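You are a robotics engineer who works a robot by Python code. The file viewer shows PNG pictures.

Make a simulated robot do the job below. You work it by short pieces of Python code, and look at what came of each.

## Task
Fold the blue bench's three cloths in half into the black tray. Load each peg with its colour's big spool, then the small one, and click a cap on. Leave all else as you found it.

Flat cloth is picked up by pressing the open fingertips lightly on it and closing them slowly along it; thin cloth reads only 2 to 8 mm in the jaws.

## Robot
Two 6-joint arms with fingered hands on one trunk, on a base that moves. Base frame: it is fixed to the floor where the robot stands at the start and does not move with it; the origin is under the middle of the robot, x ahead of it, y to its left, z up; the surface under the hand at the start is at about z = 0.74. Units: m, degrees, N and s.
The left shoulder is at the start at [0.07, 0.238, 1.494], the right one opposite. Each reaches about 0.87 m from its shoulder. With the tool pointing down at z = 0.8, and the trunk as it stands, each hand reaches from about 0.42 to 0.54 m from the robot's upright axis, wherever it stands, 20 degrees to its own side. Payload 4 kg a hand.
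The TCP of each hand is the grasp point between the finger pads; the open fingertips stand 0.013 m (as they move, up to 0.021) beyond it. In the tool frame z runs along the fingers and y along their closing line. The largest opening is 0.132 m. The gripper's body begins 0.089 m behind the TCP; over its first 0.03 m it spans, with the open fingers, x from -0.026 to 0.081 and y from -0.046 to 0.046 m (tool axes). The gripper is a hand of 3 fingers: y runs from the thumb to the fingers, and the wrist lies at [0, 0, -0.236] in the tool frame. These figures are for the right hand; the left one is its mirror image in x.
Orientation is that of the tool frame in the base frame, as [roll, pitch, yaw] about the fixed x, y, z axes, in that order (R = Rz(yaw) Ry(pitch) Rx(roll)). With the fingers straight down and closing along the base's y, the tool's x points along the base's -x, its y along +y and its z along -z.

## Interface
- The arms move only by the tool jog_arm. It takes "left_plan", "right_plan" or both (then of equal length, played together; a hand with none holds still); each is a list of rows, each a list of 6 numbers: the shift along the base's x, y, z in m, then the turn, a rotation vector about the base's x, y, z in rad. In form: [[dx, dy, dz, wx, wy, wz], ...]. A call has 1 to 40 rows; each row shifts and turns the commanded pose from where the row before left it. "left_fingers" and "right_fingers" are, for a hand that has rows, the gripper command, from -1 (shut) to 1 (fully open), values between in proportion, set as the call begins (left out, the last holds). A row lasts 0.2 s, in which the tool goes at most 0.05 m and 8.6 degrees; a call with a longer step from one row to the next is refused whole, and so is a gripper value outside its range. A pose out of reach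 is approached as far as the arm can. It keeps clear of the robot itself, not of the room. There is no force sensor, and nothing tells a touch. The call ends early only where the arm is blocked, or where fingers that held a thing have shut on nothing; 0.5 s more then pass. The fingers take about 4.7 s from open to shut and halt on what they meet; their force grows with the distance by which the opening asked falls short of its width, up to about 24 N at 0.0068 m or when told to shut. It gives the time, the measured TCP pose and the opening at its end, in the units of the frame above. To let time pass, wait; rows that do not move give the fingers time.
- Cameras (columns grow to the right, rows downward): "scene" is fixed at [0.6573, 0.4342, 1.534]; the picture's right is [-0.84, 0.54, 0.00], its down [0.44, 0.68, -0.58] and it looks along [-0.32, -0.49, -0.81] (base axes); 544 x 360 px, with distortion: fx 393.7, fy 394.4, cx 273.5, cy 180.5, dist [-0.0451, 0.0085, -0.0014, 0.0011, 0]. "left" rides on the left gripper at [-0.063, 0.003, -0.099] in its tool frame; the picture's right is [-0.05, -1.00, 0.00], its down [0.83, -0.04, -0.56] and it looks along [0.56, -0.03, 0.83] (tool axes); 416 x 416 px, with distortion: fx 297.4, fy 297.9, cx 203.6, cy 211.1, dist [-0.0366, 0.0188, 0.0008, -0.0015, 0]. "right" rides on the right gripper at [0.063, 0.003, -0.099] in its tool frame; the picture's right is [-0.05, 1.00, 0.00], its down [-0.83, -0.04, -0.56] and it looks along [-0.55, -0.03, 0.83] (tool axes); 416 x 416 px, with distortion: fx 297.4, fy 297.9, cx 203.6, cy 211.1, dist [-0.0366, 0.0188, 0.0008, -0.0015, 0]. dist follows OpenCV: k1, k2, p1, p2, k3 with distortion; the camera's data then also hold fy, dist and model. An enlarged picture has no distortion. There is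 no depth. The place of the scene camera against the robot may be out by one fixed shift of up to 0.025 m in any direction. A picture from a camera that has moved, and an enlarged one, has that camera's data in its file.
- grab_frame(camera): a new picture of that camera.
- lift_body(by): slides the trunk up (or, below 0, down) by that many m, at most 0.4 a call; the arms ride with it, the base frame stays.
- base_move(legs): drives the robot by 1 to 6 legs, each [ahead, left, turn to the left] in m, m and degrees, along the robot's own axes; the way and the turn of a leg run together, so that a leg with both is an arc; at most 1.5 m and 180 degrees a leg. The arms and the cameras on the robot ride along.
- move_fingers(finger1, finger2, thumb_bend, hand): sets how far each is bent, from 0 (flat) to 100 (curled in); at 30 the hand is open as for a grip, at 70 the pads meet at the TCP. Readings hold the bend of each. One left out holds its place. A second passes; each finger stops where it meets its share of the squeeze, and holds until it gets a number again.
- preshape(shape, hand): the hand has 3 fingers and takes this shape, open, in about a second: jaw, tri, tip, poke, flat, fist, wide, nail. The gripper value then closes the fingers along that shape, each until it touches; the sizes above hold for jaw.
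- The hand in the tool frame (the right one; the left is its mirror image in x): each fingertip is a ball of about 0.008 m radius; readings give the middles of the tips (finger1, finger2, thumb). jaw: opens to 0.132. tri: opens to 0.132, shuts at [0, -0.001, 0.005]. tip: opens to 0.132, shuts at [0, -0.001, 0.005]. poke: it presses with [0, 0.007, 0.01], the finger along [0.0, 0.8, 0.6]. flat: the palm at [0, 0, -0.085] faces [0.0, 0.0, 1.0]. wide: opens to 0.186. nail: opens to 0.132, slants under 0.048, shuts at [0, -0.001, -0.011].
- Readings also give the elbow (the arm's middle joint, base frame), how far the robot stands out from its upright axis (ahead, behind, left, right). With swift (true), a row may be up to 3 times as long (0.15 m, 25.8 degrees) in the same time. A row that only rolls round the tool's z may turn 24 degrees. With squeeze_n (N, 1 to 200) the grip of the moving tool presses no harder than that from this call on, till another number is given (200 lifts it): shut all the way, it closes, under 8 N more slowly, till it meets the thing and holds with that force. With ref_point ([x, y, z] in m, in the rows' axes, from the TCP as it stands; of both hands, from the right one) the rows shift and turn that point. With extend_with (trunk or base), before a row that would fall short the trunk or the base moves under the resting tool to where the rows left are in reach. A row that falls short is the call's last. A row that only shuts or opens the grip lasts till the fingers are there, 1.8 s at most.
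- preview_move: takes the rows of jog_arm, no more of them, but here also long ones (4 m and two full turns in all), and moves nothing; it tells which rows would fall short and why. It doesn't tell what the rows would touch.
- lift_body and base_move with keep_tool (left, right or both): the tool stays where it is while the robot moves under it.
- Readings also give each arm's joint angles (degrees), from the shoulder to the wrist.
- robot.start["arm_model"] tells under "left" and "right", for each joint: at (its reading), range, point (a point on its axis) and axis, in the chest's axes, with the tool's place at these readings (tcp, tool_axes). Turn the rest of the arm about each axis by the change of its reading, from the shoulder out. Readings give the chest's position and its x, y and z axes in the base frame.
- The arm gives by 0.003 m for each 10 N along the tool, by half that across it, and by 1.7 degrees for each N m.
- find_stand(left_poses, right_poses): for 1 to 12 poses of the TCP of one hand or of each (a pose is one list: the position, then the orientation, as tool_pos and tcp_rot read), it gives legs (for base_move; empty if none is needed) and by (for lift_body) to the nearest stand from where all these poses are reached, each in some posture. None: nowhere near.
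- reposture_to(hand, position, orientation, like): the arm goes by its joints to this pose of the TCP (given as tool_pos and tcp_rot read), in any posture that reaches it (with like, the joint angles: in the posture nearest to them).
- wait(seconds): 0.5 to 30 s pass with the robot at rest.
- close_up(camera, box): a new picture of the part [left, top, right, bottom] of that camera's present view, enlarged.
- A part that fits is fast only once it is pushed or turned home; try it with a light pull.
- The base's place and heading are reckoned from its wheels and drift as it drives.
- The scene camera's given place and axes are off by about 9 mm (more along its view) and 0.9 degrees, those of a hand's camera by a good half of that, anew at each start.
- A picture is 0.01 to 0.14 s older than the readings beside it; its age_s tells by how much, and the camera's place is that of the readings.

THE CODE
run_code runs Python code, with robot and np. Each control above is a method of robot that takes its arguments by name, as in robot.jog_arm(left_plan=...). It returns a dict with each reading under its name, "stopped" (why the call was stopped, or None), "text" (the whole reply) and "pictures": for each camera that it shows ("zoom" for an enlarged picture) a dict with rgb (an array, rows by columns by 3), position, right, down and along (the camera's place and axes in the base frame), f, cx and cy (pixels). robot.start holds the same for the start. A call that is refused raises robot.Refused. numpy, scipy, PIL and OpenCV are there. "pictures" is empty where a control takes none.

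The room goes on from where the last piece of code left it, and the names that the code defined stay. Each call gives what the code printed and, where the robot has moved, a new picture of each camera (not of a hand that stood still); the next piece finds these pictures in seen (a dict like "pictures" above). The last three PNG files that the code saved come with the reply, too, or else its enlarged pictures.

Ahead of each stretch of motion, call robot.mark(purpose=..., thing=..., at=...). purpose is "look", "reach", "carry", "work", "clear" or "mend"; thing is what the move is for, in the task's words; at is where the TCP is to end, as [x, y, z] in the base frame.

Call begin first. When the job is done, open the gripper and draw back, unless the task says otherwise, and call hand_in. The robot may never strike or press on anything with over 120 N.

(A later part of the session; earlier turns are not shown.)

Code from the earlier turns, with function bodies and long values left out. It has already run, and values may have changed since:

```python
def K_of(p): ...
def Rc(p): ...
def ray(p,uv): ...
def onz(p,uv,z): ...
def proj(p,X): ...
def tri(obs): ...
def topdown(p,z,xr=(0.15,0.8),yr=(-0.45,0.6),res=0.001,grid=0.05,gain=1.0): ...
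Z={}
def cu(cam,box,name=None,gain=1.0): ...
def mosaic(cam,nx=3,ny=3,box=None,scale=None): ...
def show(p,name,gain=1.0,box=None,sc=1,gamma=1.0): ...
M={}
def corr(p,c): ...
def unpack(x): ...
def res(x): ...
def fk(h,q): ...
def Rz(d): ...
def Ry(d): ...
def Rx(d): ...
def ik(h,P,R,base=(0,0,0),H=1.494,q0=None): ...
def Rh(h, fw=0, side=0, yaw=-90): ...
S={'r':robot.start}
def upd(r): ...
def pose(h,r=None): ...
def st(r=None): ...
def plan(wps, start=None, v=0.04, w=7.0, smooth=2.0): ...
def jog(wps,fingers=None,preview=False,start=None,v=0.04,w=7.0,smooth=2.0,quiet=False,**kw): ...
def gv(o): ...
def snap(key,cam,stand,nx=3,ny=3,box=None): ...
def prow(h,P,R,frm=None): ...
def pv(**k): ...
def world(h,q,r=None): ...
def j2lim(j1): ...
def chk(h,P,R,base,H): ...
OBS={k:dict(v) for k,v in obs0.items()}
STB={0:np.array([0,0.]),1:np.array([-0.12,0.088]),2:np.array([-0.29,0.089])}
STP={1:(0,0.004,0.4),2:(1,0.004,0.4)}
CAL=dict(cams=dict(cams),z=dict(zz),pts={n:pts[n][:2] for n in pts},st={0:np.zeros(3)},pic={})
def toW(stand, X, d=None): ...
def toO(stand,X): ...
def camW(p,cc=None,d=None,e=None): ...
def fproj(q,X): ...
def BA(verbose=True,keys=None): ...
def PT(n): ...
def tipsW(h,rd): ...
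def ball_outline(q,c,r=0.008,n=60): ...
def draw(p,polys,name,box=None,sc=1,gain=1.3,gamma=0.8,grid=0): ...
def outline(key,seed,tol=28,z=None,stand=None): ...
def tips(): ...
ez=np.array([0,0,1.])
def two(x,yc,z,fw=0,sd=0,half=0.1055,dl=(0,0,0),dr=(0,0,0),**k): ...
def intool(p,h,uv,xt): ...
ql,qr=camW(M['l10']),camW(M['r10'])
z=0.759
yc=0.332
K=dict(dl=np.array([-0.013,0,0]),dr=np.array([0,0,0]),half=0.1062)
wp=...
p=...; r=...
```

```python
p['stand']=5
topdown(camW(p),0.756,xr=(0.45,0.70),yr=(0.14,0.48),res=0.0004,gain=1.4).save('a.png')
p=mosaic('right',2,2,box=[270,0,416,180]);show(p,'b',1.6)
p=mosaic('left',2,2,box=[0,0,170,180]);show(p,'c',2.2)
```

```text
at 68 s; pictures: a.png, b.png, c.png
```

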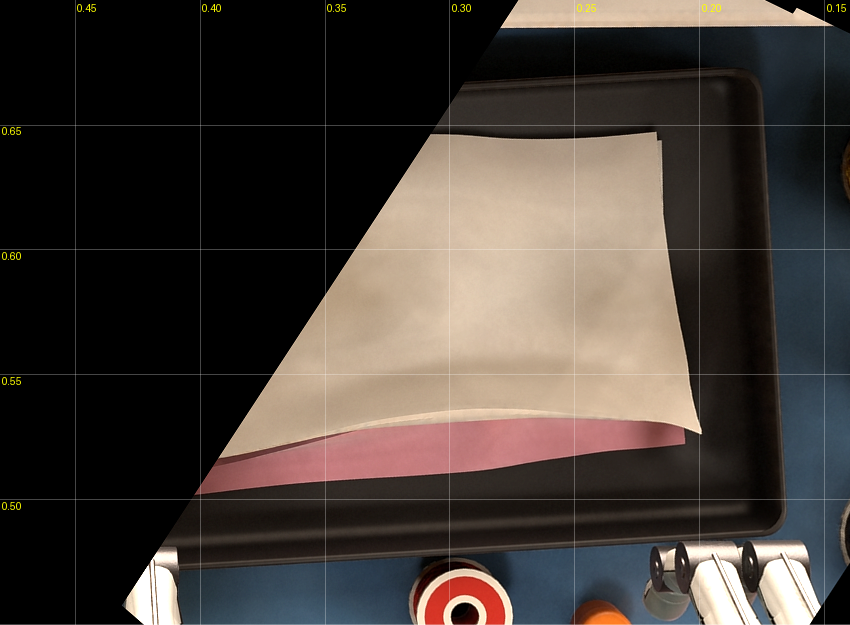

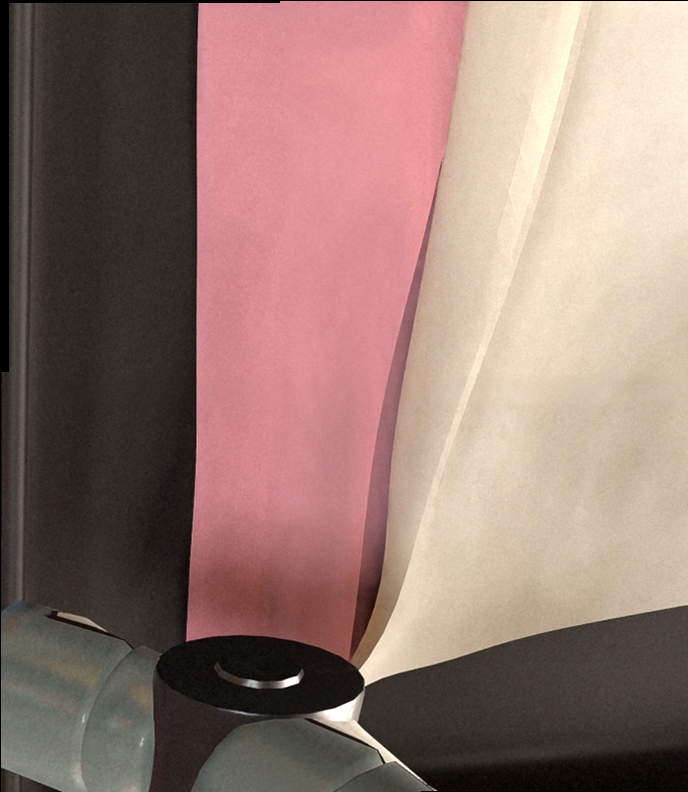

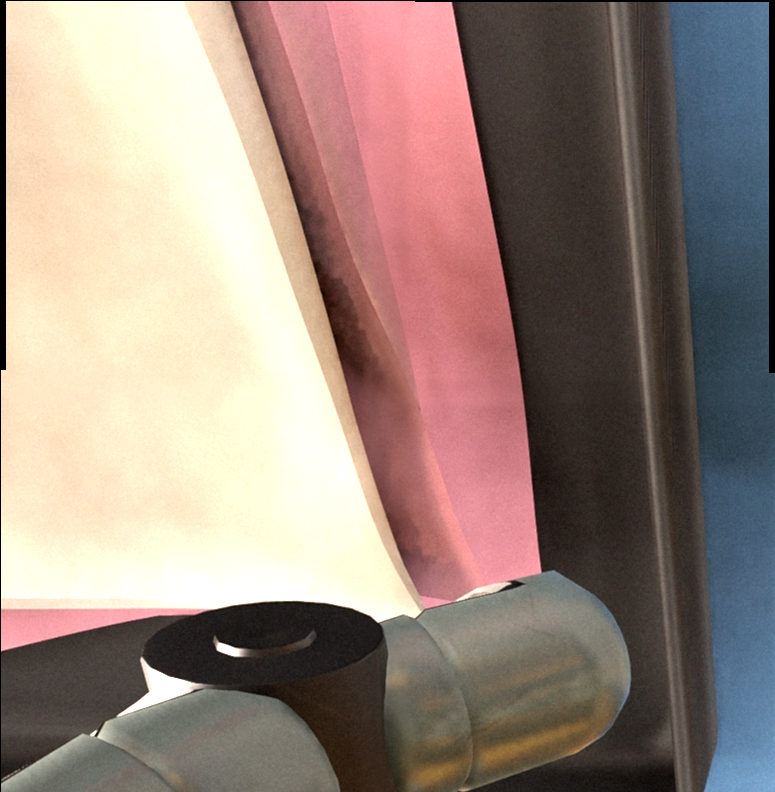

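```python
pr=mosaic('right',2,2,box=[270,0,416,180]);pr['stand']=5;pl=mosaic('left',2,2,box=[0,0,170,180]);pl['stand']=5
ps=mosaic('scene',2,2,box=[190,250,360,360]);ps['stand']=5
sc_edge=[(470,200),(490,262),(520,325),(560,395),(610,460),(690,535),(750,595),(810,655)]
for z in(0.755,0.765,0.775,0.785):
    A=onz(camW(ps),sc_edge,z);B=onz(camW(pr),[(585,5),(540,160),(480,370),(420,550),(385,640)],z);Cc=onz(camW(pl),[(185,5),(250,170),(320,350),(400,590)],z)
    print(z,'scene',A[:,:2].round(3).tolist(),'\n    right',B[:,:2].round(3).tolist(),'\n    left',Cc[:,:2].round(3).tolist())
```

```text
0.755 scene [[0.527, 0.201], [0.533, 0.225], [0.537, 0.25], [0.538, 0.278], [0.536, 0.305], [0.528, 0.34], [0.522, 0.366], [0.517, 0.392]] 
    right [[0.551, 0.287], [0.551, 0.271], [0.55, 0.247], [0.549, 0.222], [0.547, 0.208]] 
    left [[0.529, 0.378], [0.525, 0.394], [0.52, 0.414], [0.515, 0.445]]
0.765 scene [[0.529, 0.205], [0.535, 0.228], [0.538, 0.252], [0.54, 0.28], [0.538, 0.307], [0.529, 0.342], [0.524, 0.368], [0.519, 0.393]] 
    right [[0.546, 0.287], [0.546, 0.272], [0.545, 0.249], [0.543, 0.225], [0.542, 0.212]] 
    left [[0.525, 0.378], [0.521, 0.393], [0.516, 0.412], [0.511, 0.441]]
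0.775 scene [[0.53, 0.208], [0.537, 0.231], [0.54, 0.255], [0.542, 0.282], [0.54, 0.309], [0.531, 0.343], [0.526, 0.369], [0.521, 0.393]] 
    right [[0.541, 0.287], [0.54, 0.273], [0.54, 0.251], [0.538, 0.229], [0.537, 0.217]] 
    left [[0.52, 0.378], [0.516, 0.392], [0.512, 0.41], [0.507, 0.437]]
0.785 scene [[0.532, 0.211], [0.539, 0.233], [0.542, 0.257], [0.544, 0.284], [0.542, 0.311], [0.533, 0.344], [0.528, 0.37], [0.523, 0.394]] 
    right [[0.535, 0.287], [0.535, 0.274], [0.535, 0.253], [0.533, 0.233], [0.531, 0.221]] 
    left [[0.515, 0.378], [0.512, 0.391], [0.508, 0.408], [0.503, 0.433]]
at 68 s; pictures: 307_zoom.png, 308_zoom.png, 309_zoom.png
```

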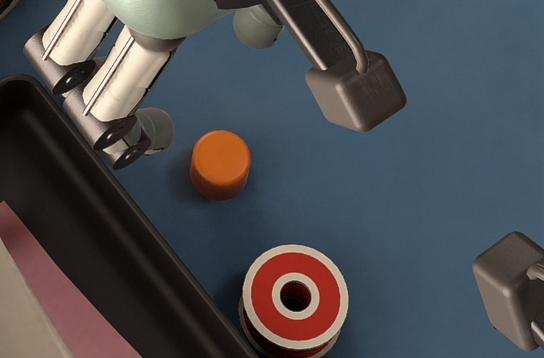

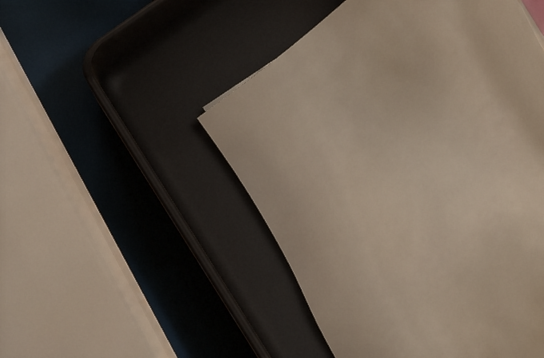

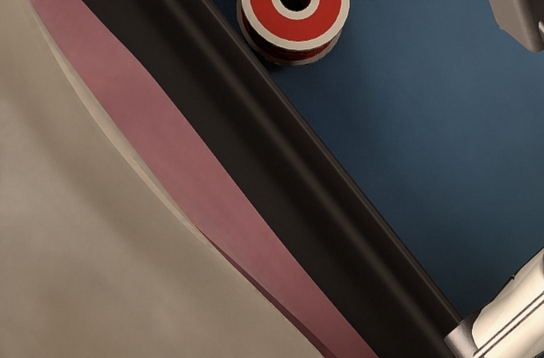

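```python
robot.mark(purpose='reach',thing='yellow cloth',at=[0.31,-0.191,0.752])
r=upd(robot.base_move(legs=[[-0.146,-0.524,0]]));st()
STB[6]=np.array(r['robot x, y, heading'][:2]);STP[6]=(5,0.008,0.7);CAL['st'][6]=CAL['st'][5].copy()
show(snap('l11','left',6,2,2),'b',1.3,gamma=0.8);show(snap('r11','right',6,2,2),'c',1.3,gamma=0.8)
```

```text
t 71.4 stopped None base [-0.2887, -0.187, 0.2] chest [-0.2864, -0.1867, 1.2488]
  left [0.3105, -0.0822, 0.8305] [179.8, 0.0, 90.3] open 0.0371 q [38.8, -16.1, 0.0, 63.1, -12.8, -102.4, 7.4]
  right [0.3123, -0.2936, 0.8307] [179.9, 0.2, 90.3] open 0.0381 q [38.9, -15.3, 0.0, 63.3, -12.4, -102.6, 6.8]
at 71 s; pictures: scene, right, left, b.png, c.png
```

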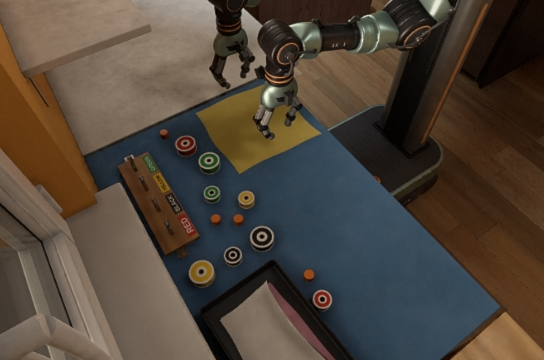

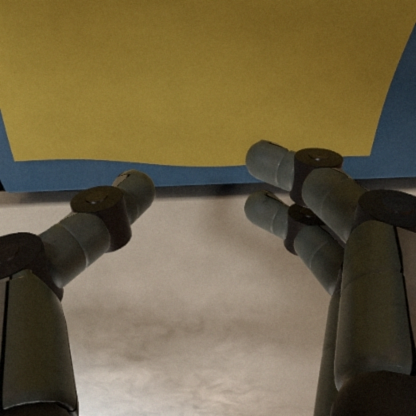

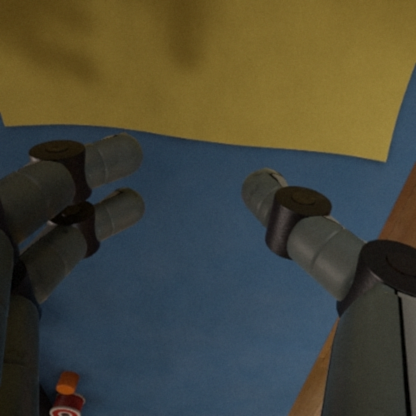

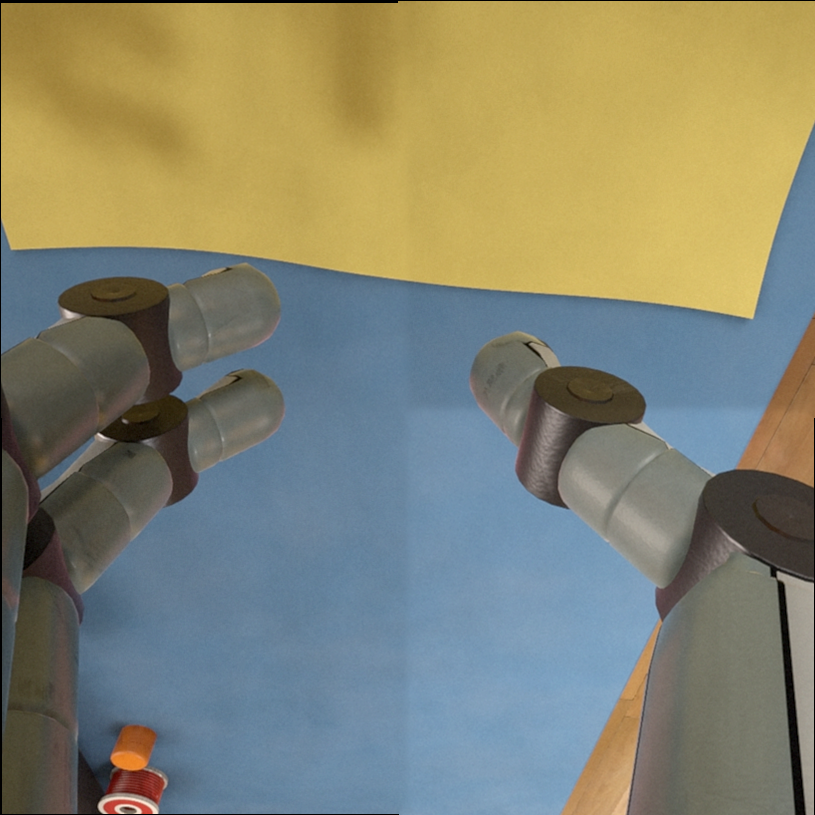

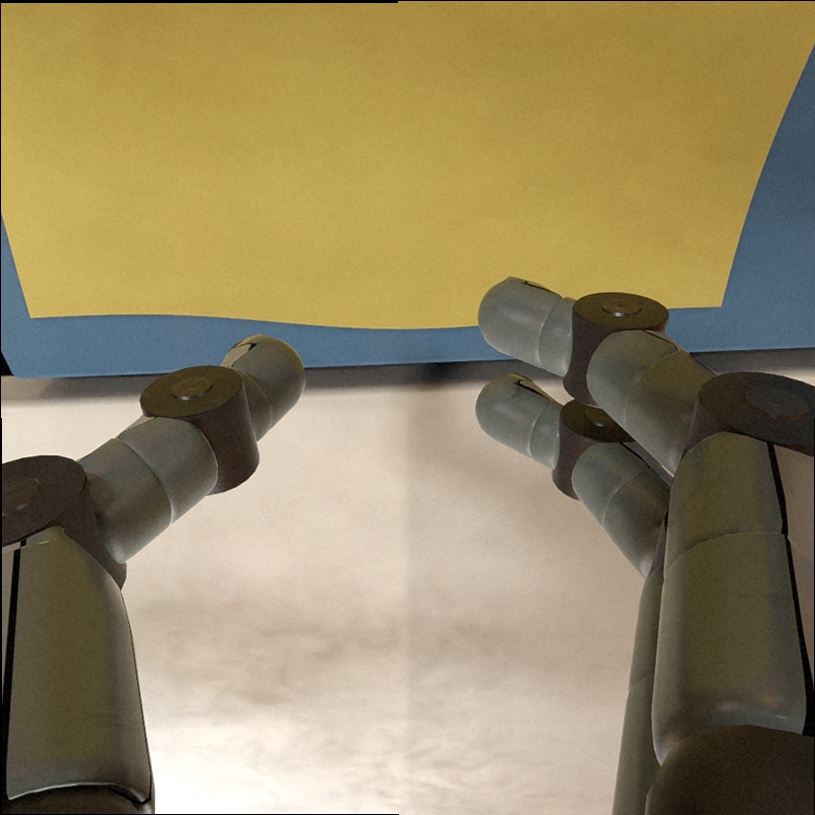

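```python
OBS['l11']=dict(yFL=(10,250),yNL=(753,319),c4=(127,760))
OBS['r11']=dict(yNR=(30,318),yFR=(721,306))
BA()
for n in('yNL','yFL','yNR','yFR'): print(n,toO(6,PT(n)))
print(toO(6,onz(camW(M['l11']),[(300,266),(400,282),(520,292)],0.7415)),toO(6,onz(camW(M['r11']),[(280,321),(400,329),(470,326)],0.7415)))
```

```text
rms 0.52
scene [-0.0059  0.0153 -0.02   -0.0167  0.0037  0.0028] +- [0.0022 0.0021 0.0016 0.0022 0.0023 0.0017]
left [ 0.0034  0.0045  0.0071  0.0013  0.0068 -0.0185] +- [0.0007 0.0008 0.0009 0.0012 0.0017 0.0016]
right [ 0.0003  0.0028 -0.0043 -0.0022  0.0083 -0.0102] +- [0.0005 0.0006 0.0009 0.001  0.0015 0.0014]
{'big': (np.float64(0.7632), np.float64(0.001)), 'cap': (np.float64(0.7549), np.float64(0.001)), 'cl': (np.float64(0.7414), np.float64(0.0009)), 'pg': (np.float64(0.8061), np.float64(0.001)), 'rk': (np.float64(0.7489), np.float64(0.0011)), 'sm': (np.float64(0.7591), np.float64(0.001)), 't': (np.float64(0.7385), np.float64(0.0014))}
stand 1 [-0.0029 -0.0004 -0.0005] +- [0.0006 0.001  0.0015]
stand 2 [-0.0024 -0.0025 -0.0022] +- [0.0007 0.0011 0.0013]
stand 3 [-0.0048 -0.0021 -0.0027] +- [0.001  0.0014 0.002 ]
stand 4 [-0.0056 -0.0028 -0.0015] +- [0.0011 0.0016 0.0021]
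stand 5 [-0.005  -0.0028 -0.0022] +- [0.0012 0.0017 0.0022]
stand 6 [-0.0034 -0.0019 -0.0046] +- [0.001  0.0017 0.0021]
big res [('s2', 'rFR', [-2.5, 1.5]), ('r1', 'rNL', [0.3, 2.5]), ('r2', 'rNL', [2.4, 0.6]), ('r10', 'rNL', [-1.4, 4.8])]
yNL [ 0.1814 -0.065   0.7414]
yFL [ 0.4336 -0.0691  0.7414]
yNR [ 0.1798 -0.3138  0.7414]
yFR [ 0.432  -0.3181  0.7414]
[[ 0.3386 -0.0712  0.7415]
 [ 0.3049 -0.0683  0.7415]
 [ 0.2638 -0.068   0.7415]] [[ 0.2711 -0.3183  0.7415]
 [ 0.3152 -0.323   0.7415]
 [ 0.3411 -0.3227  0.7415]]
at 71 s; pictures: none, as the robot has not moved
```

```python
gl=np.array([0.3085,-0.0885,0]);gr=np.array([0.307,-0.300,0])
r=jog([{'left':(gl+ez*0.760,Rh('left')),'right':(gr+ez*0.760,Rh('right')),'v':0.022},
       {'left':(gl+ez*0.752,Rh('left')),'right':(gr+ez*0.752,Rh('right')),'v':0.004}],smooth=1.5)
tips()
if all(0.0012<pose(h)[0][2]-0.752<0.0045 for h in('left','right')):
    robot.mark(purpose='work',thing='yellow cloth',at=[0.308,-0.194,0.753])
    rows=[[0,0,0.00003,0,0,0]]*8
    r=upd(robot.jog_arm(left_plan=rows,right_plan=rows,left_fingers=-1,right_fingers=-1));st();tips()
    p=cu('left',[90,90,290,290],'a',1.5);p=cu('right',[90,90,290,290],'b',1.5)
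    A=np.hstack([Z['a']['rgb'],Z['b']['rgb']]);show(A,'a',1.4,sc=1.8)
    p=mosaic('scene',2,2,box=[185,70,335,180]);p['stand']=2
    topdown(camW(p),0.7415,xr=(0.15,0.47),yr=(-0.37,-0.02),res=0.0004,gain=1.4).save('b.png')
```

```text
t 73.2 stopped None base [-0.2887, -0.1871, 0.2] chest [-0.2881, -0.1862, 1.249]
  left [0.3091, -0.0883, 0.7544] [179.8, 0.0, 89.8] open 0.0378 q [38.9, -15.0, 0.0, 49.1, -11.7, -88.6, 9.3]
  right [0.307, -0.2994, 0.7547] [179.7, -0.1, 89.9] open 0.0381 q [37.0, -13.2, 0.0, 52.9, -10.5, -90.3, 8.2]
   7 rows; left err mm [0.6 0.2 2.4] deg [-0.  -0.2 -0.2]
   7 rows; right err mm [0.  0.6 2.7] deg [ 0.1 -0.3 -0.1]
   left tips [[-0.0115, 0.0252, 0.0054], [0.0121, 0.0259, 0.0049], [0.0002, -0.0293, 0.0043]] bend [59.0, 59.0, 59.0] z [0.7491 0.7496 0.75  ]
   right tips [[0.0119, 0.0271, 0.0054], [-0.0123, 0.0269, 0.0045], [-0.0002, -0.0278, 0.0041]] bend [59.0, 59.0, 58.0] z [0.7495 0.7503 0.7505]
t 76.7 stopped None base [-0.2887, -0.1871, 0.2] chest [-0.2875, -0.1866, 1.2489]
  left [0.3096, -0.0902, 0.755] [179.8, 0.2, 89.8] open 0.0028 q [39.0, -15.1, 0.0, 49.1, -11.4, -88.7, 9.3]
  right [0.3083, -0.2996, 0.7542] [179.7, 0.0, 89.9] open 0.0049 q [37.3, -13.2, 0.0, 52.5, -10.5, -90.1, 8.3]
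   left tips [[-0.0121, 0.0056, 0.0053], [0.0122, 0.0079, 0.0025], [-0.0002, -0.0019, 0.0001]] bend [71.0, 71.0, 75.0] z [0.7498 0.7525 0.7549]
   right tips [[0.0111, 0.0162, 0.0044], [-0.0118, 0.0168, 0.0039], [0.0008, 0.0012, 0.0021]] bend [66.0, 65.0, 70.0] z [0.7499 0.7504 0.7521]
at 77 s; pictures: scene, right, left, a.png, b.png
```

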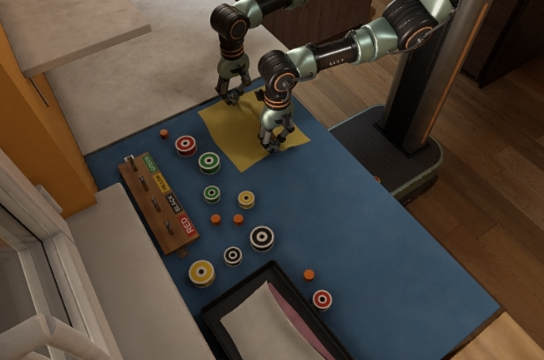

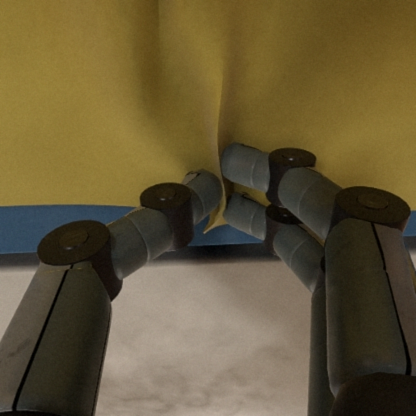

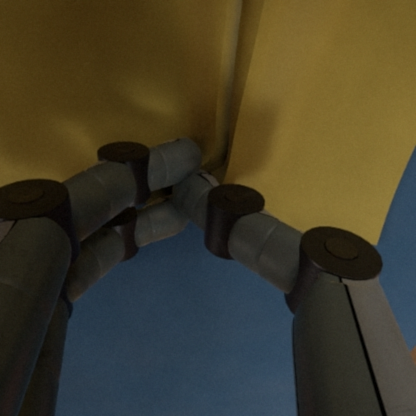

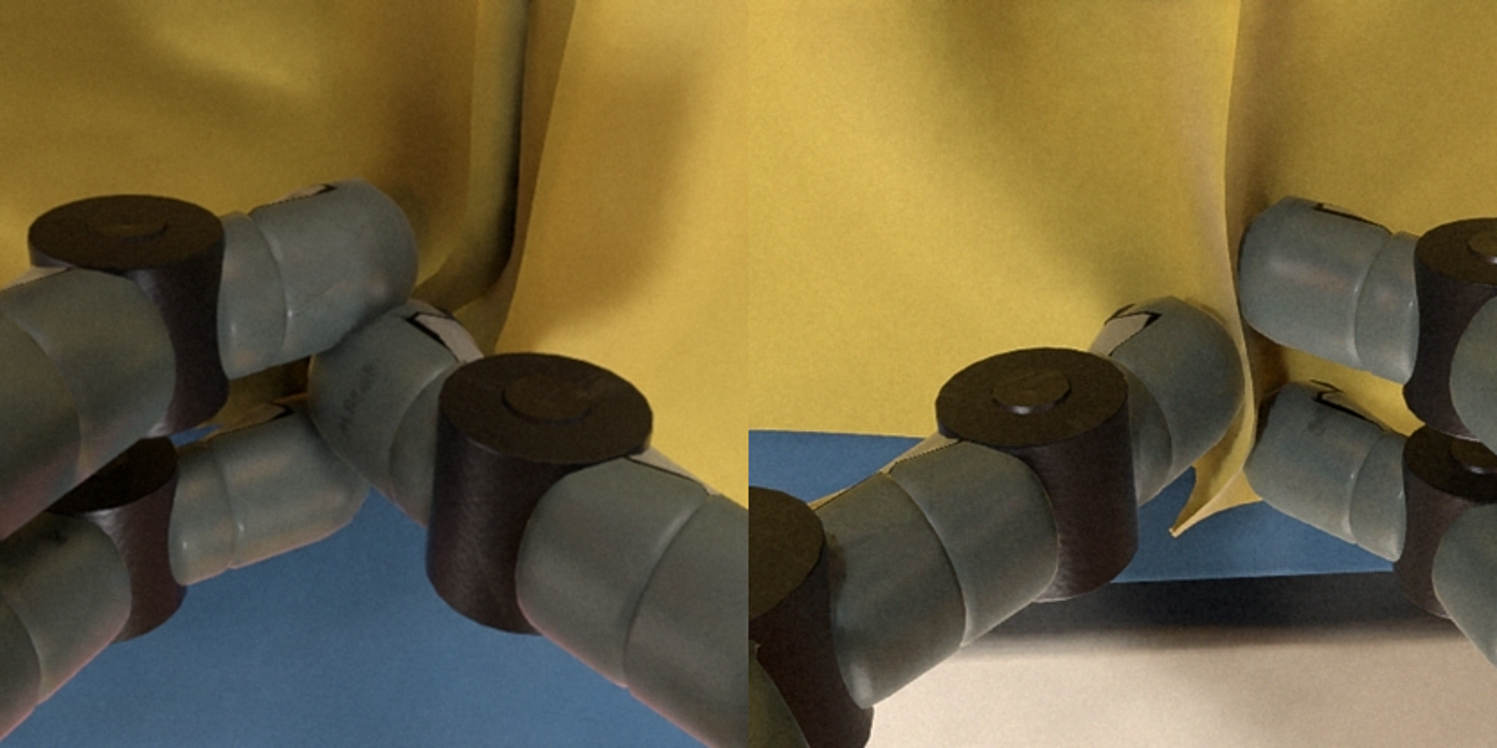

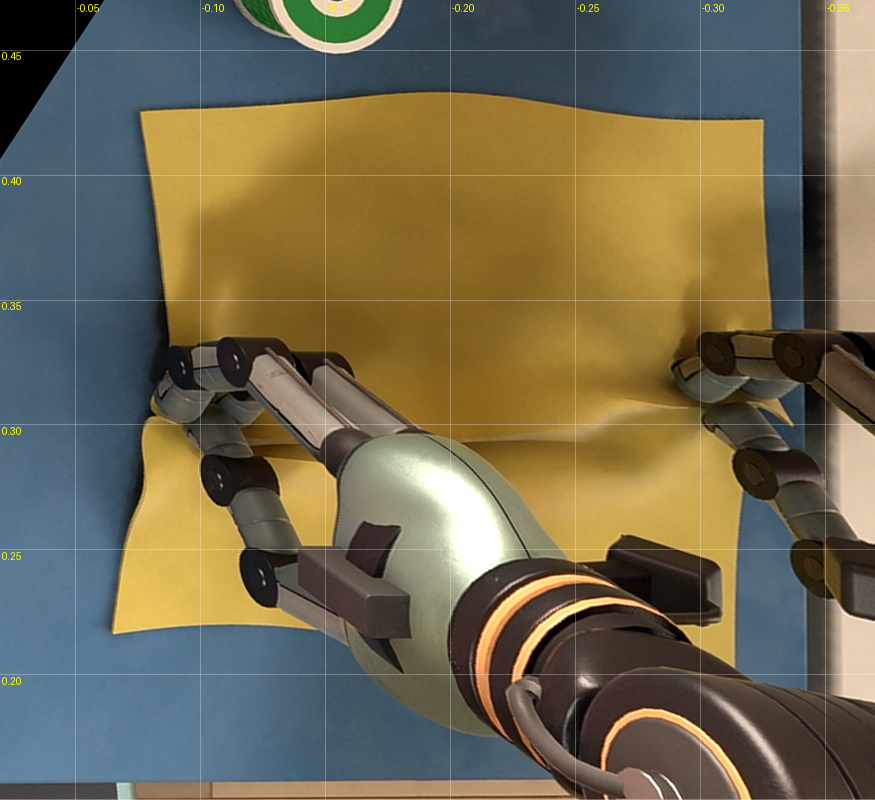

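```python
p=mosaic('left',2,2,box=[120,40,320,260]);show(p,'a',2.6,gamma=0.9,sc=1.2)
p=mosaic('scene',2,2,box=[235,115,305,175]);show(p,'b',1.8,gamma=0.9,sc=1.2)
```

```text
at 77 s; pictures: a.png, b.png
```

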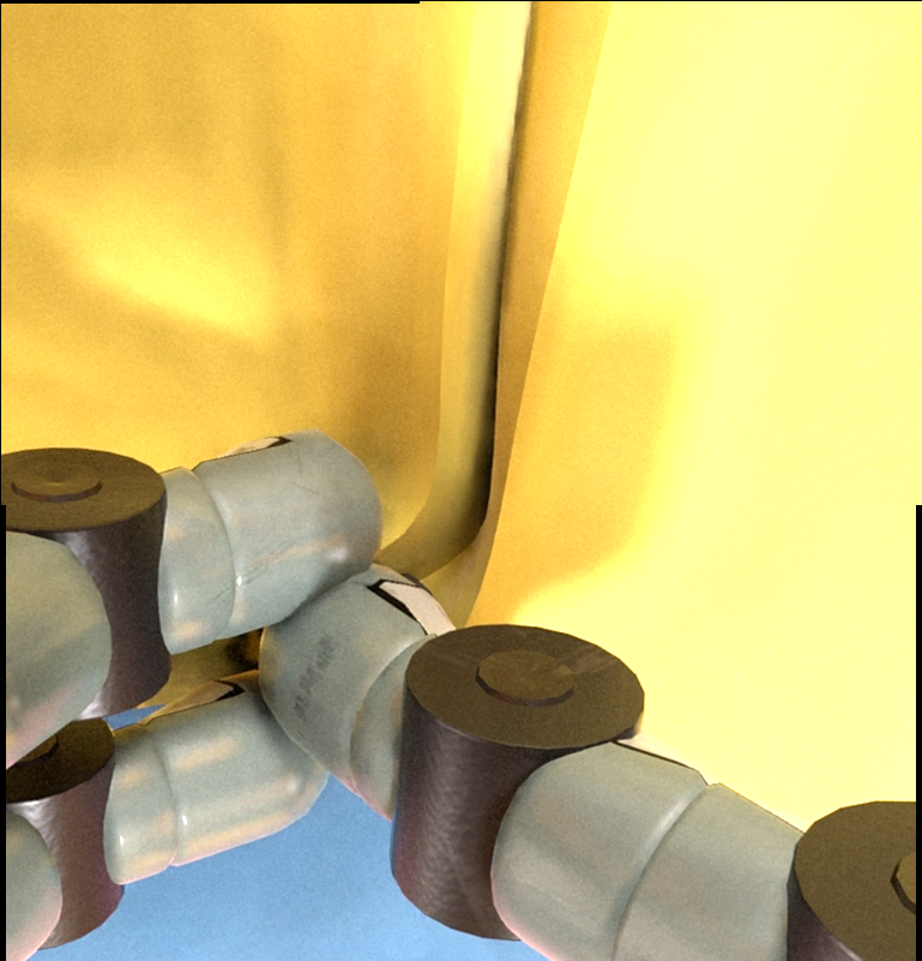

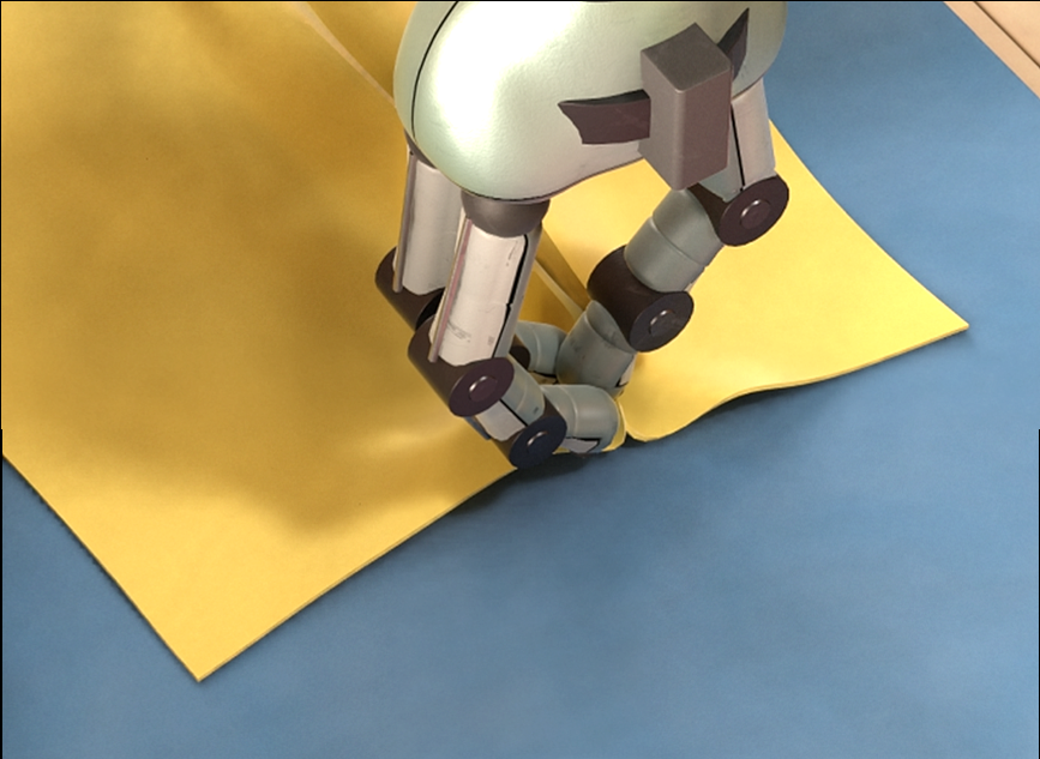

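```python
robot.mark(purpose='mend',thing='yellow cloth',at=[0.3085,-0.0885,0.753])
r=upd(robot.jog_arm(left_plan=[[0,0,0.00002,0,0,0]]*8,left_fingers=gv(0.046)));st();tips()
p=mosaic('left',2,2);show(p,'a',2.0,gamma=0.9)
p=mosaic('scene',2,2,box=[185,70,335,180]);p['stand']=2
topdown(camW(p),0.7415,xr=(0.15,0.47),yr=(-0.37,-0.02),res=0.0004,gain=1.4).save('b.png')
```

```text
t 79.4 stopped None base [-0.2888, -0.1871, 0.2] chest [-0.2882, -0.1863, 1.2489]
  left [0.3081, -0.0882, 0.7545] [179.8, 0.0, 89.8] open 0.0504 q [38.7, -15.0, 0.0, 49.4, -11.7, -88.9, 9.2]
  right [0.308, -0.2996, 0.7543] [179.7, 0.0, 89.9] open 0.0046 q [37.3, -13.1, 0.0, 52.3, -10.5, -90.0, 8.3]
   left tips [[-0.0124, 0.0358, 0.0046], [0.0114, 0.0358, 0.005], [0.0, -0.0309, 0.0038]] bend [53.0, 53.0, 57.0] z [0.75   0.7496 0.7506]
   right tips [[0.0111, 0.0162, 0.0044], [-0.0115, 0.017, 0.0054], [0.0008, 0.0012, 0.0021]] bend [66.0, 65.0, 70.0] z [0.75   0.749  0.7522]
at 79 s; pictures: scene, left, a.png, b.png
```

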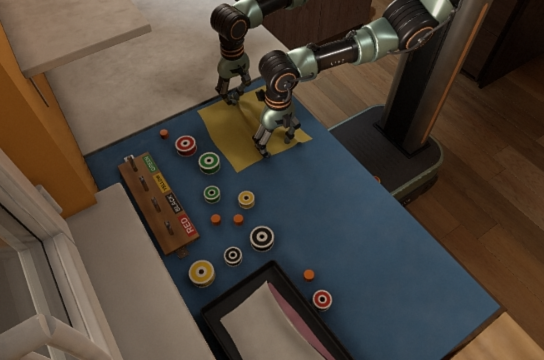

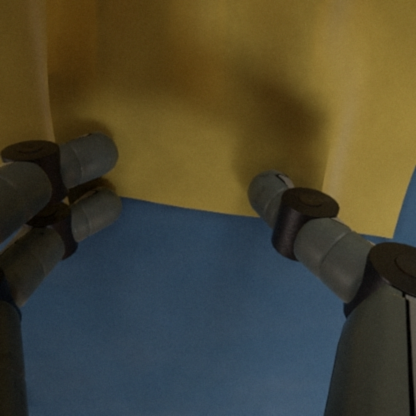

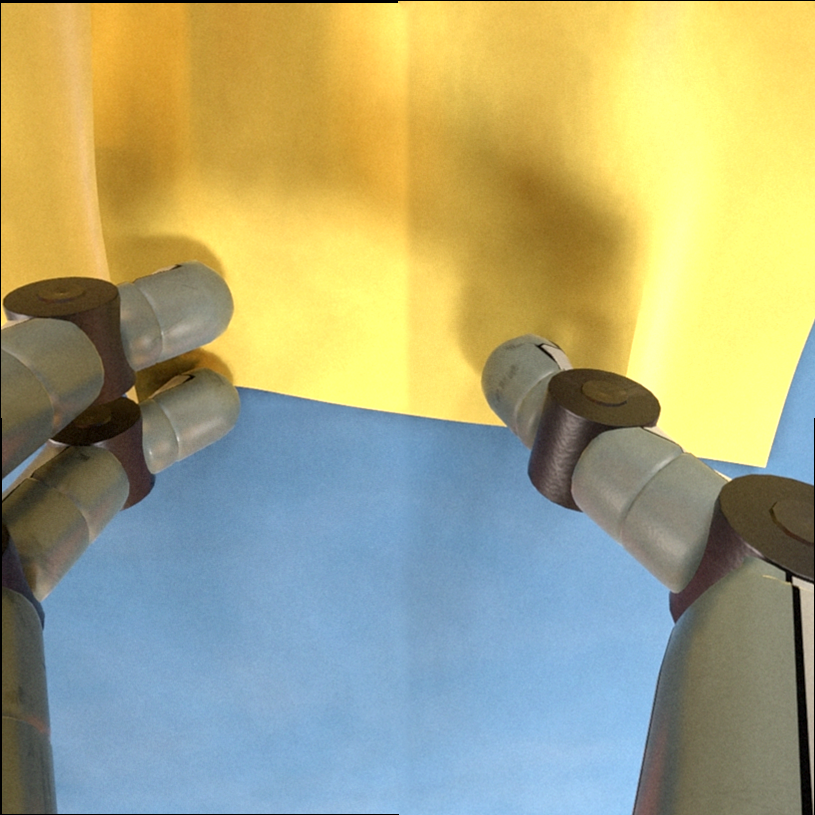

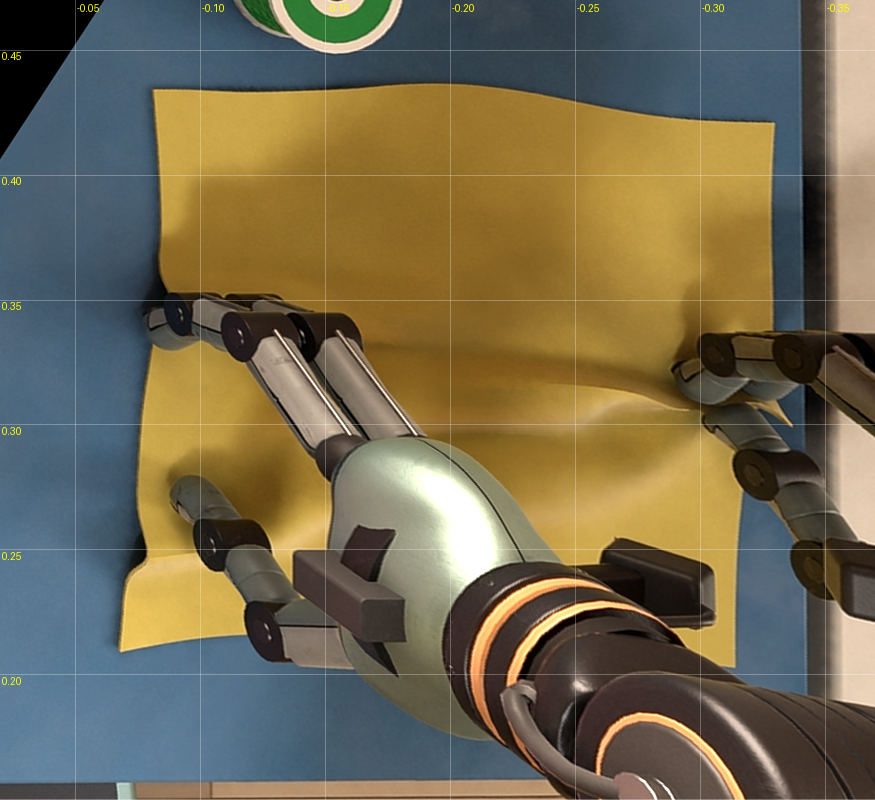

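```python
gl=np.array([0.310,-0.0985,0])
wp=[{'left':((0.3088,-0.0895,0.761),Rh('left')),'v':0.008},{'left':(gl+ez*0.760,Rh('left')),'v':0.008},{'left':(gl+ez*0.7515,Rh('left')),'v':0.005}]
r=jog(wp,preview=True,smooth=1)
if 'every row' in r['text']:
    r=jog(wp,smooth=1,fingers={'left':gv(0.044)});tips()
    if 0.0012<pose('left')[0][2]-0.7515<0.005:
        r=upd(robot.jog_arm(left_plan=[[0,0,0.00003,0,0,0]]*8,left_fingers=-1));st();tips()
        p=mosaic('left',2,2,box=[100,40,320,260]);show(p,'a',1.9,gamma=0.9,sc=1.2)
        p=mosaic('scene',2,2,box=[185,70,335,180]);p['stand']=2
        topdown(camW(p),0.7415,xr=(0.15,0.47),yr=(-0.37,-0.02),res=0.0004,gain=1.4).save('b.png')
```

```text
5 rows: every row is in reach
left fingertips at the last pose, as now bent (base frame): [[0.347, -0.11, 0.744], [0.347, -0.086, 0.744], [0.28, -0.098, 0.745]]
t 80.9 stopped None base [-0.2887, -0.1871, 0.2] chest [-0.288, -0.186, 1.2489]
  left [0.3121, -0.0973, 0.7544] [179.6, -0.1, 90.4] open 0.0479 q [40.2, -15.8, 0.0, 46.6, -12.1, -87.5, 10.9]
  right [0.308, -0.2996, 0.7543] [179.7, 0.1, 89.9] open 0.0046 q [37.3, -13.1, 0.0, 52.4, -10.5, -90.1, 8.3]
   5 rows; left err mm [2.1 1.2 2.9] deg [ 0.1 -0.4  0.4]
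   left tips [[-0.0123, 0.0319, 0.0054], [0.0118, 0.0322, 0.0053], [-0.0005, -0.0337, 0.0042]] bend [56.0, 56.0, 56.0] z [0.7492 0.7493 0.75  ]
   right tips [[0.0111, 0.0162, 0.0044], [-0.0115, 0.017, 0.0054], [0.0008, 0.0012, 0.0021]] bend [66.0, 65.0, 70.0] z [0.75   0.749  0.7522]
t 87.5 stopped None base [-0.2887, -0.1871, 0.2] chest [-0.2881, -0.1861, 1.2489]
  left [0.3128, -0.0974, 0.7545] [179.4, 0.0, 90.6] open 0.0458 q [40.2, -15.7, 0.0, 46.7, -12.2, -87.3, 11.1]
  right [0.308, -0.2996, 0.7543] [179.7, 0.0, 89.9] open 0.0046 q [37.3, -13.1, 0.0, 52.3, -10.5, -90.0, 8.3]
   left tips [[-0.0124, 0.0308, 0.0046], [0.0121, 0.0307, 0.0055], [0.0002, -0.0314, 0.0038]] bend [56.0, 56.0, 56.0] z [0.7502 0.7493 0.7504]
   right tips [[0.0111, 0.0162, 0.0044], [-0.0115, 0.017, 0.0054], [0.0008, 0.0012, 0.0021]] bend [66.0, 65.0, 70.0] z [0.75   0.749  0.7522]
at 88 s; pictures: scene, left, a.png, b.png
```

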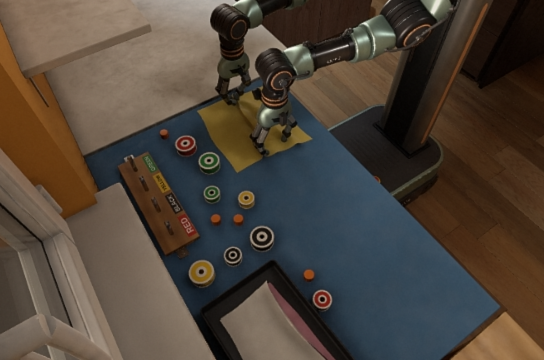

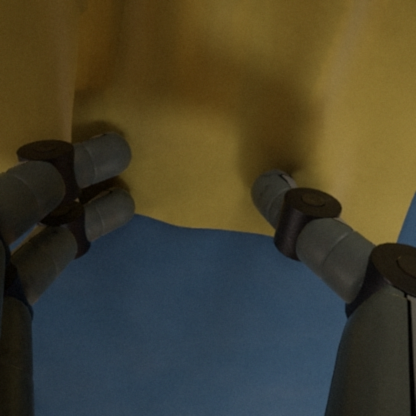

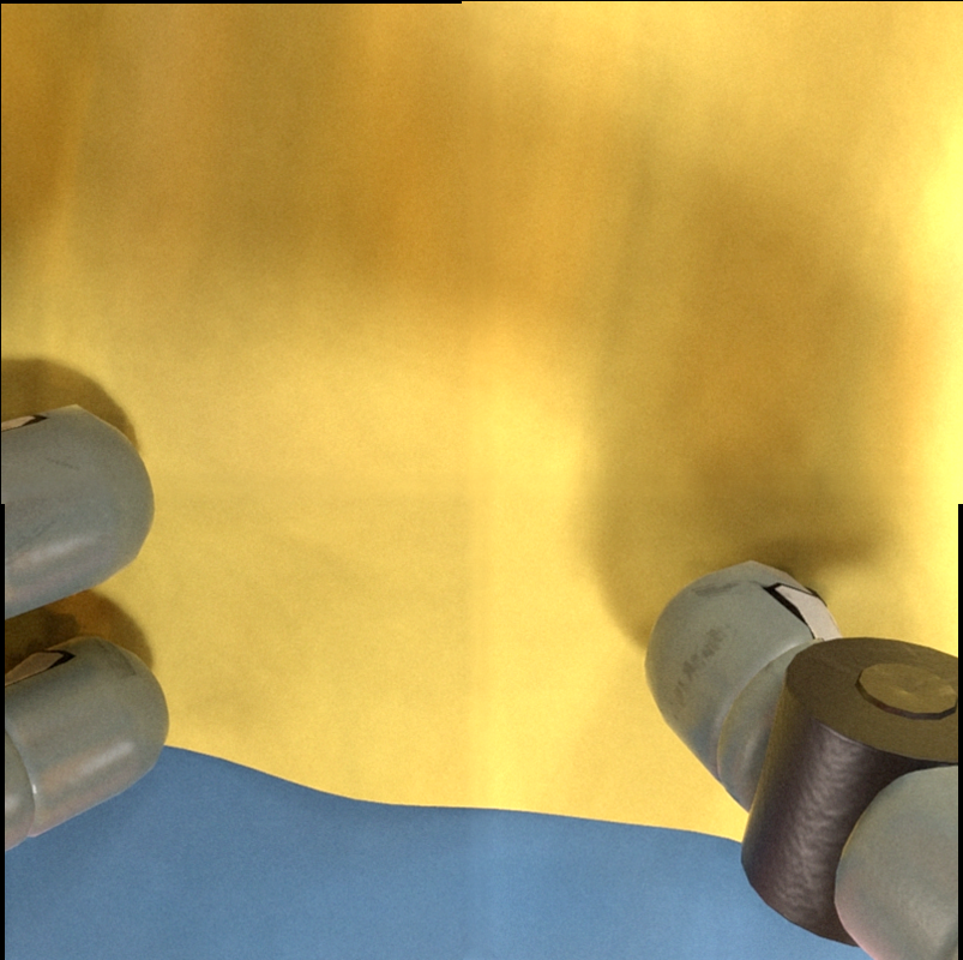

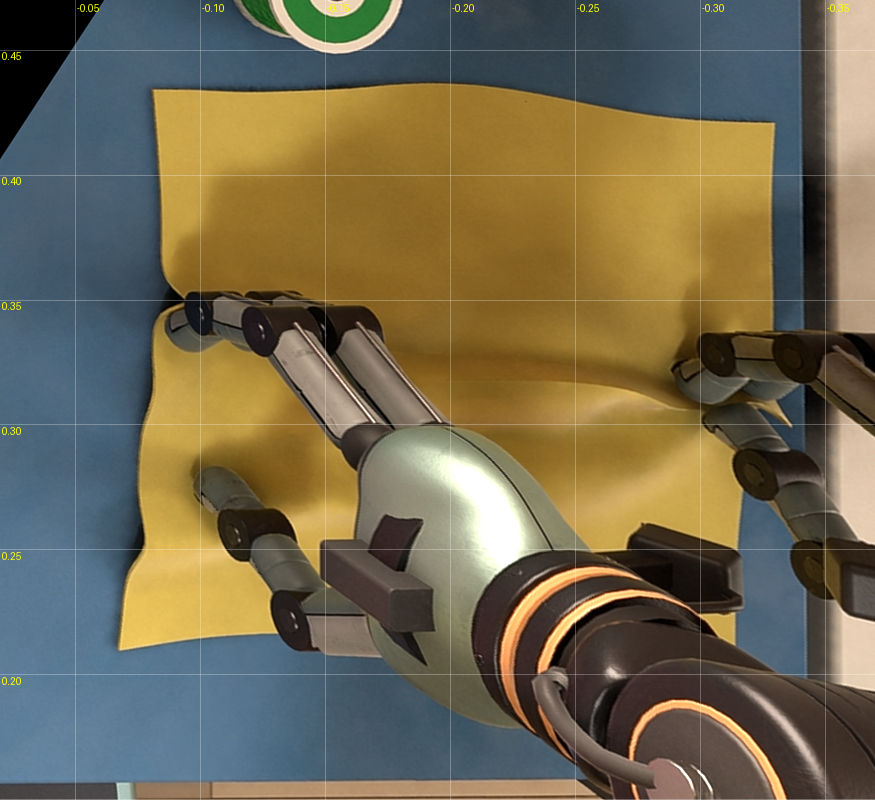

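```python
r=upd(robot.jog_arm(left_plan=[[0,0,0.0005,0,0,0]]*3+[[0,0,0.00002,0,0,0]]*5,left_fingers=-1));st();tips();print(r['text'][:300])
p=mosaic('left',2,2,box=[80,40,340,260]);show(p,'a',1.9,gamma=0.9,sc=1.2)
```

```text
t 89.2 stopped None base [-0.2887, -0.1871, 0.2] chest [-0.2879, -0.186, 1.2489]
  left [0.3128, -0.0974, 0.7545] [179.6, -0.1, 90.6] open 0.0465 q [40.3, -15.7, 0.0, 46.5, -12.1, -87.4, 11.1]
  right [0.3081, -0.2996, 0.7543] [179.8, 0.0, 89.9] open 0.0046 q [37.3, -13.1, 0.0, 52.4, -10.5, -90.1, 8.3]
   left tips [[-0.0124, 0.0308, 0.0046], [0.0121, 0.0307, 0.0055], [-0.0001, -0.0327, 0.0044]] bend [56.0, 56.0, 56.0] z [0.7501 0.7492 0.7499]
   right tips [[0.0111, 0.0162, 0.0044], [-0.0115, 0.017, 0.0054], [0.0008, 0.0012, 0.0021]] bend [66.0, 65.0, 70.0] z [0.75   0.749  0.7522]
time_s: 89.2
left_tool_pos: [0.3128, -0.0974, 0.7545]
left_tcp_rot: [179.6, -0.1, 90.6]
left_opening: 0.0465
left_shape: jaw
left_bend: [56.0, 56.0, 56.0]
left_fingertips: [[-0.0124, 0.0308, 0.0046], [0.0121, 0.0307, 0.0055], [-0.0001, -0.0327, 0.0044]]
left_joint angles: [40.3, -15.7, 0.0, 46.5, -1
at 89 s; pictures: scene, a.png
```

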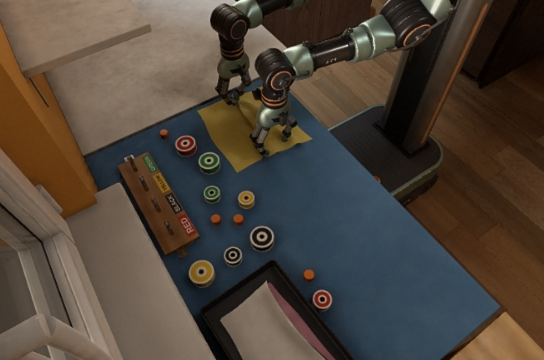

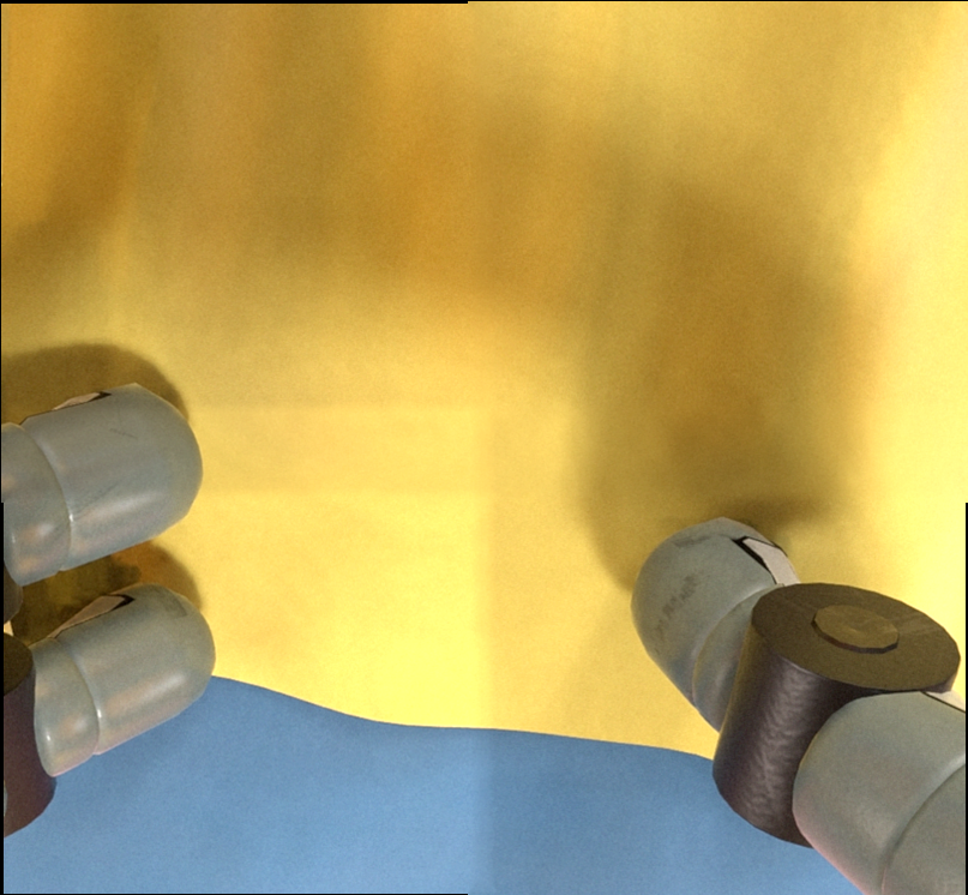

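```python
r=upd(robot.jog_arm(left_plan=[[0,0,0.0005,0,0,0]]*3+[[0,0,0.00002,0,0,0]]*5,left_fingers=-1));st();tips()
p=mosaic('left',2,2,box=[80,40,340,260]);show(p,'a',1.9,gamma=0.9,sc=1.2)
```

```text
t 90.9 stopped None base [-0.2887, -0.1871, 0.2] chest [-0.2875, -0.1861, 1.2488]
  left [0.3125, -0.0974, 0.7546] [179.7, -0.1, 90.5] open 0.0462 q [40.3, -15.8, 0.0, 46.5, -12.1, -87.6, 11.1]
  right [0.3081, -0.2996, 0.7542] [179.8, 0.0, 89.9] open 0.0046 q [37.3, -13.1, 0.0, 52.5, -10.5, -90.1, 8.3]
   left tips [[-0.0124, 0.0308, 0.0046], [0.0121, 0.0307, 0.0055], [0.0001, -0.0316, 0.0046]] bend [56.0, 56.0, 56.0] z [0.7501 0.7493 0.7498]
   right tips [[0.0111, 0.0162, 0.0044], [-0.0115, 0.017, 0.0054], [0.0008, 0.0012, 0.0021]] bend [66.0, 65.0, 70.0] z [0.7499 0.7489 0.7521]
at 91 s; pictures: scene, a.png
```

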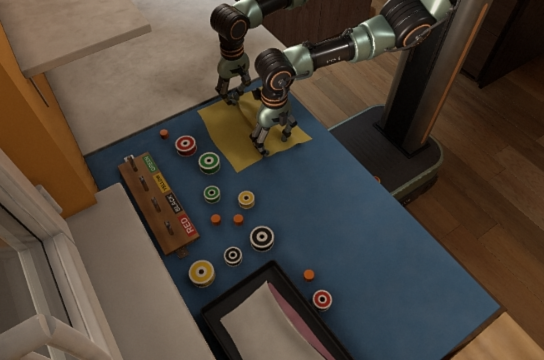

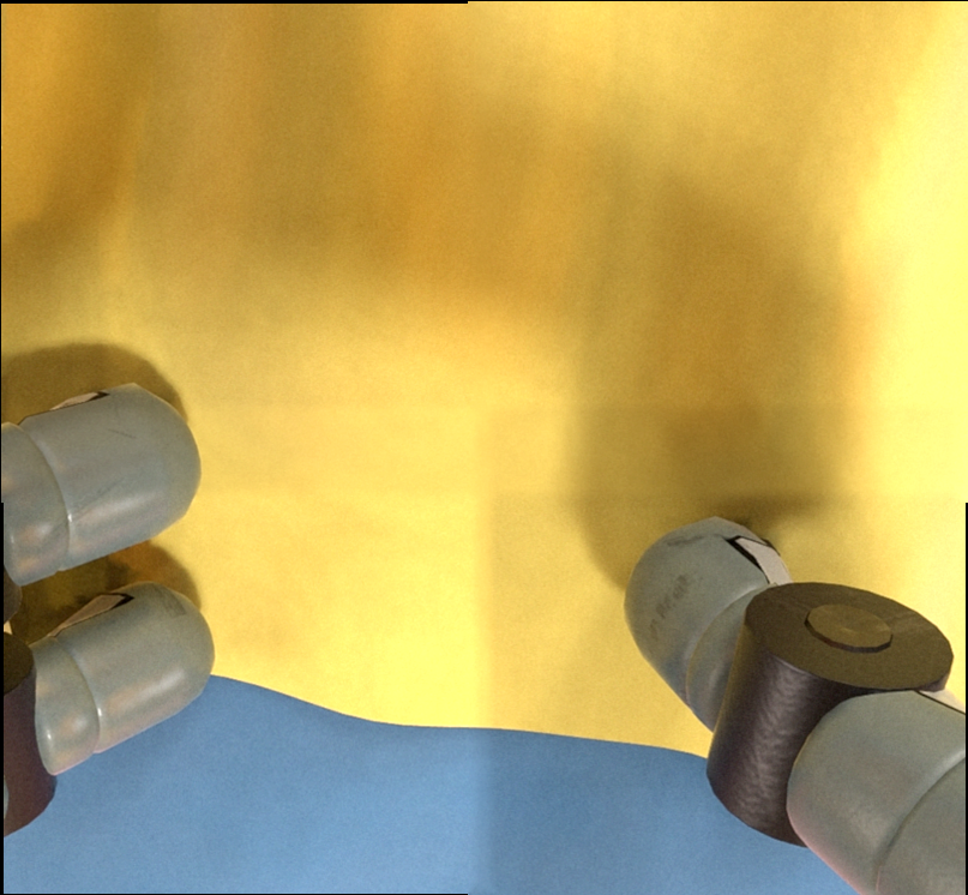

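```python
def cmd_off(h):
    # offset of the commanded pose from the measured one, from previews (no motion)
    T=tipsW(h,S['r']);acc=[]
    for d in np.arange(5)*0.0002:
        r=robot.preview_move(**{h+'_plan':[[d,d,d,0,0,0]]})
        acc.append(np.array(r[h+' fingertips at the last pose, as now bent (base frame)'])-d-T)
    return np.mean(acc,0)
print(cmd_off('left'),cmd_off('right'))
```

```text
[[-0.0014 -0.0005 -0.0035]
 [-0.0011 -0.001  -0.0027]
 [-0.0019 -0.0006 -0.002 ]] [[-0.0013  0.0009 -0.0021]
 [-0.0011 -0.0005 -0.0019]
 [-0.0013 -0.0008 -0.0023]]
at 91 s; pictures: scene
```

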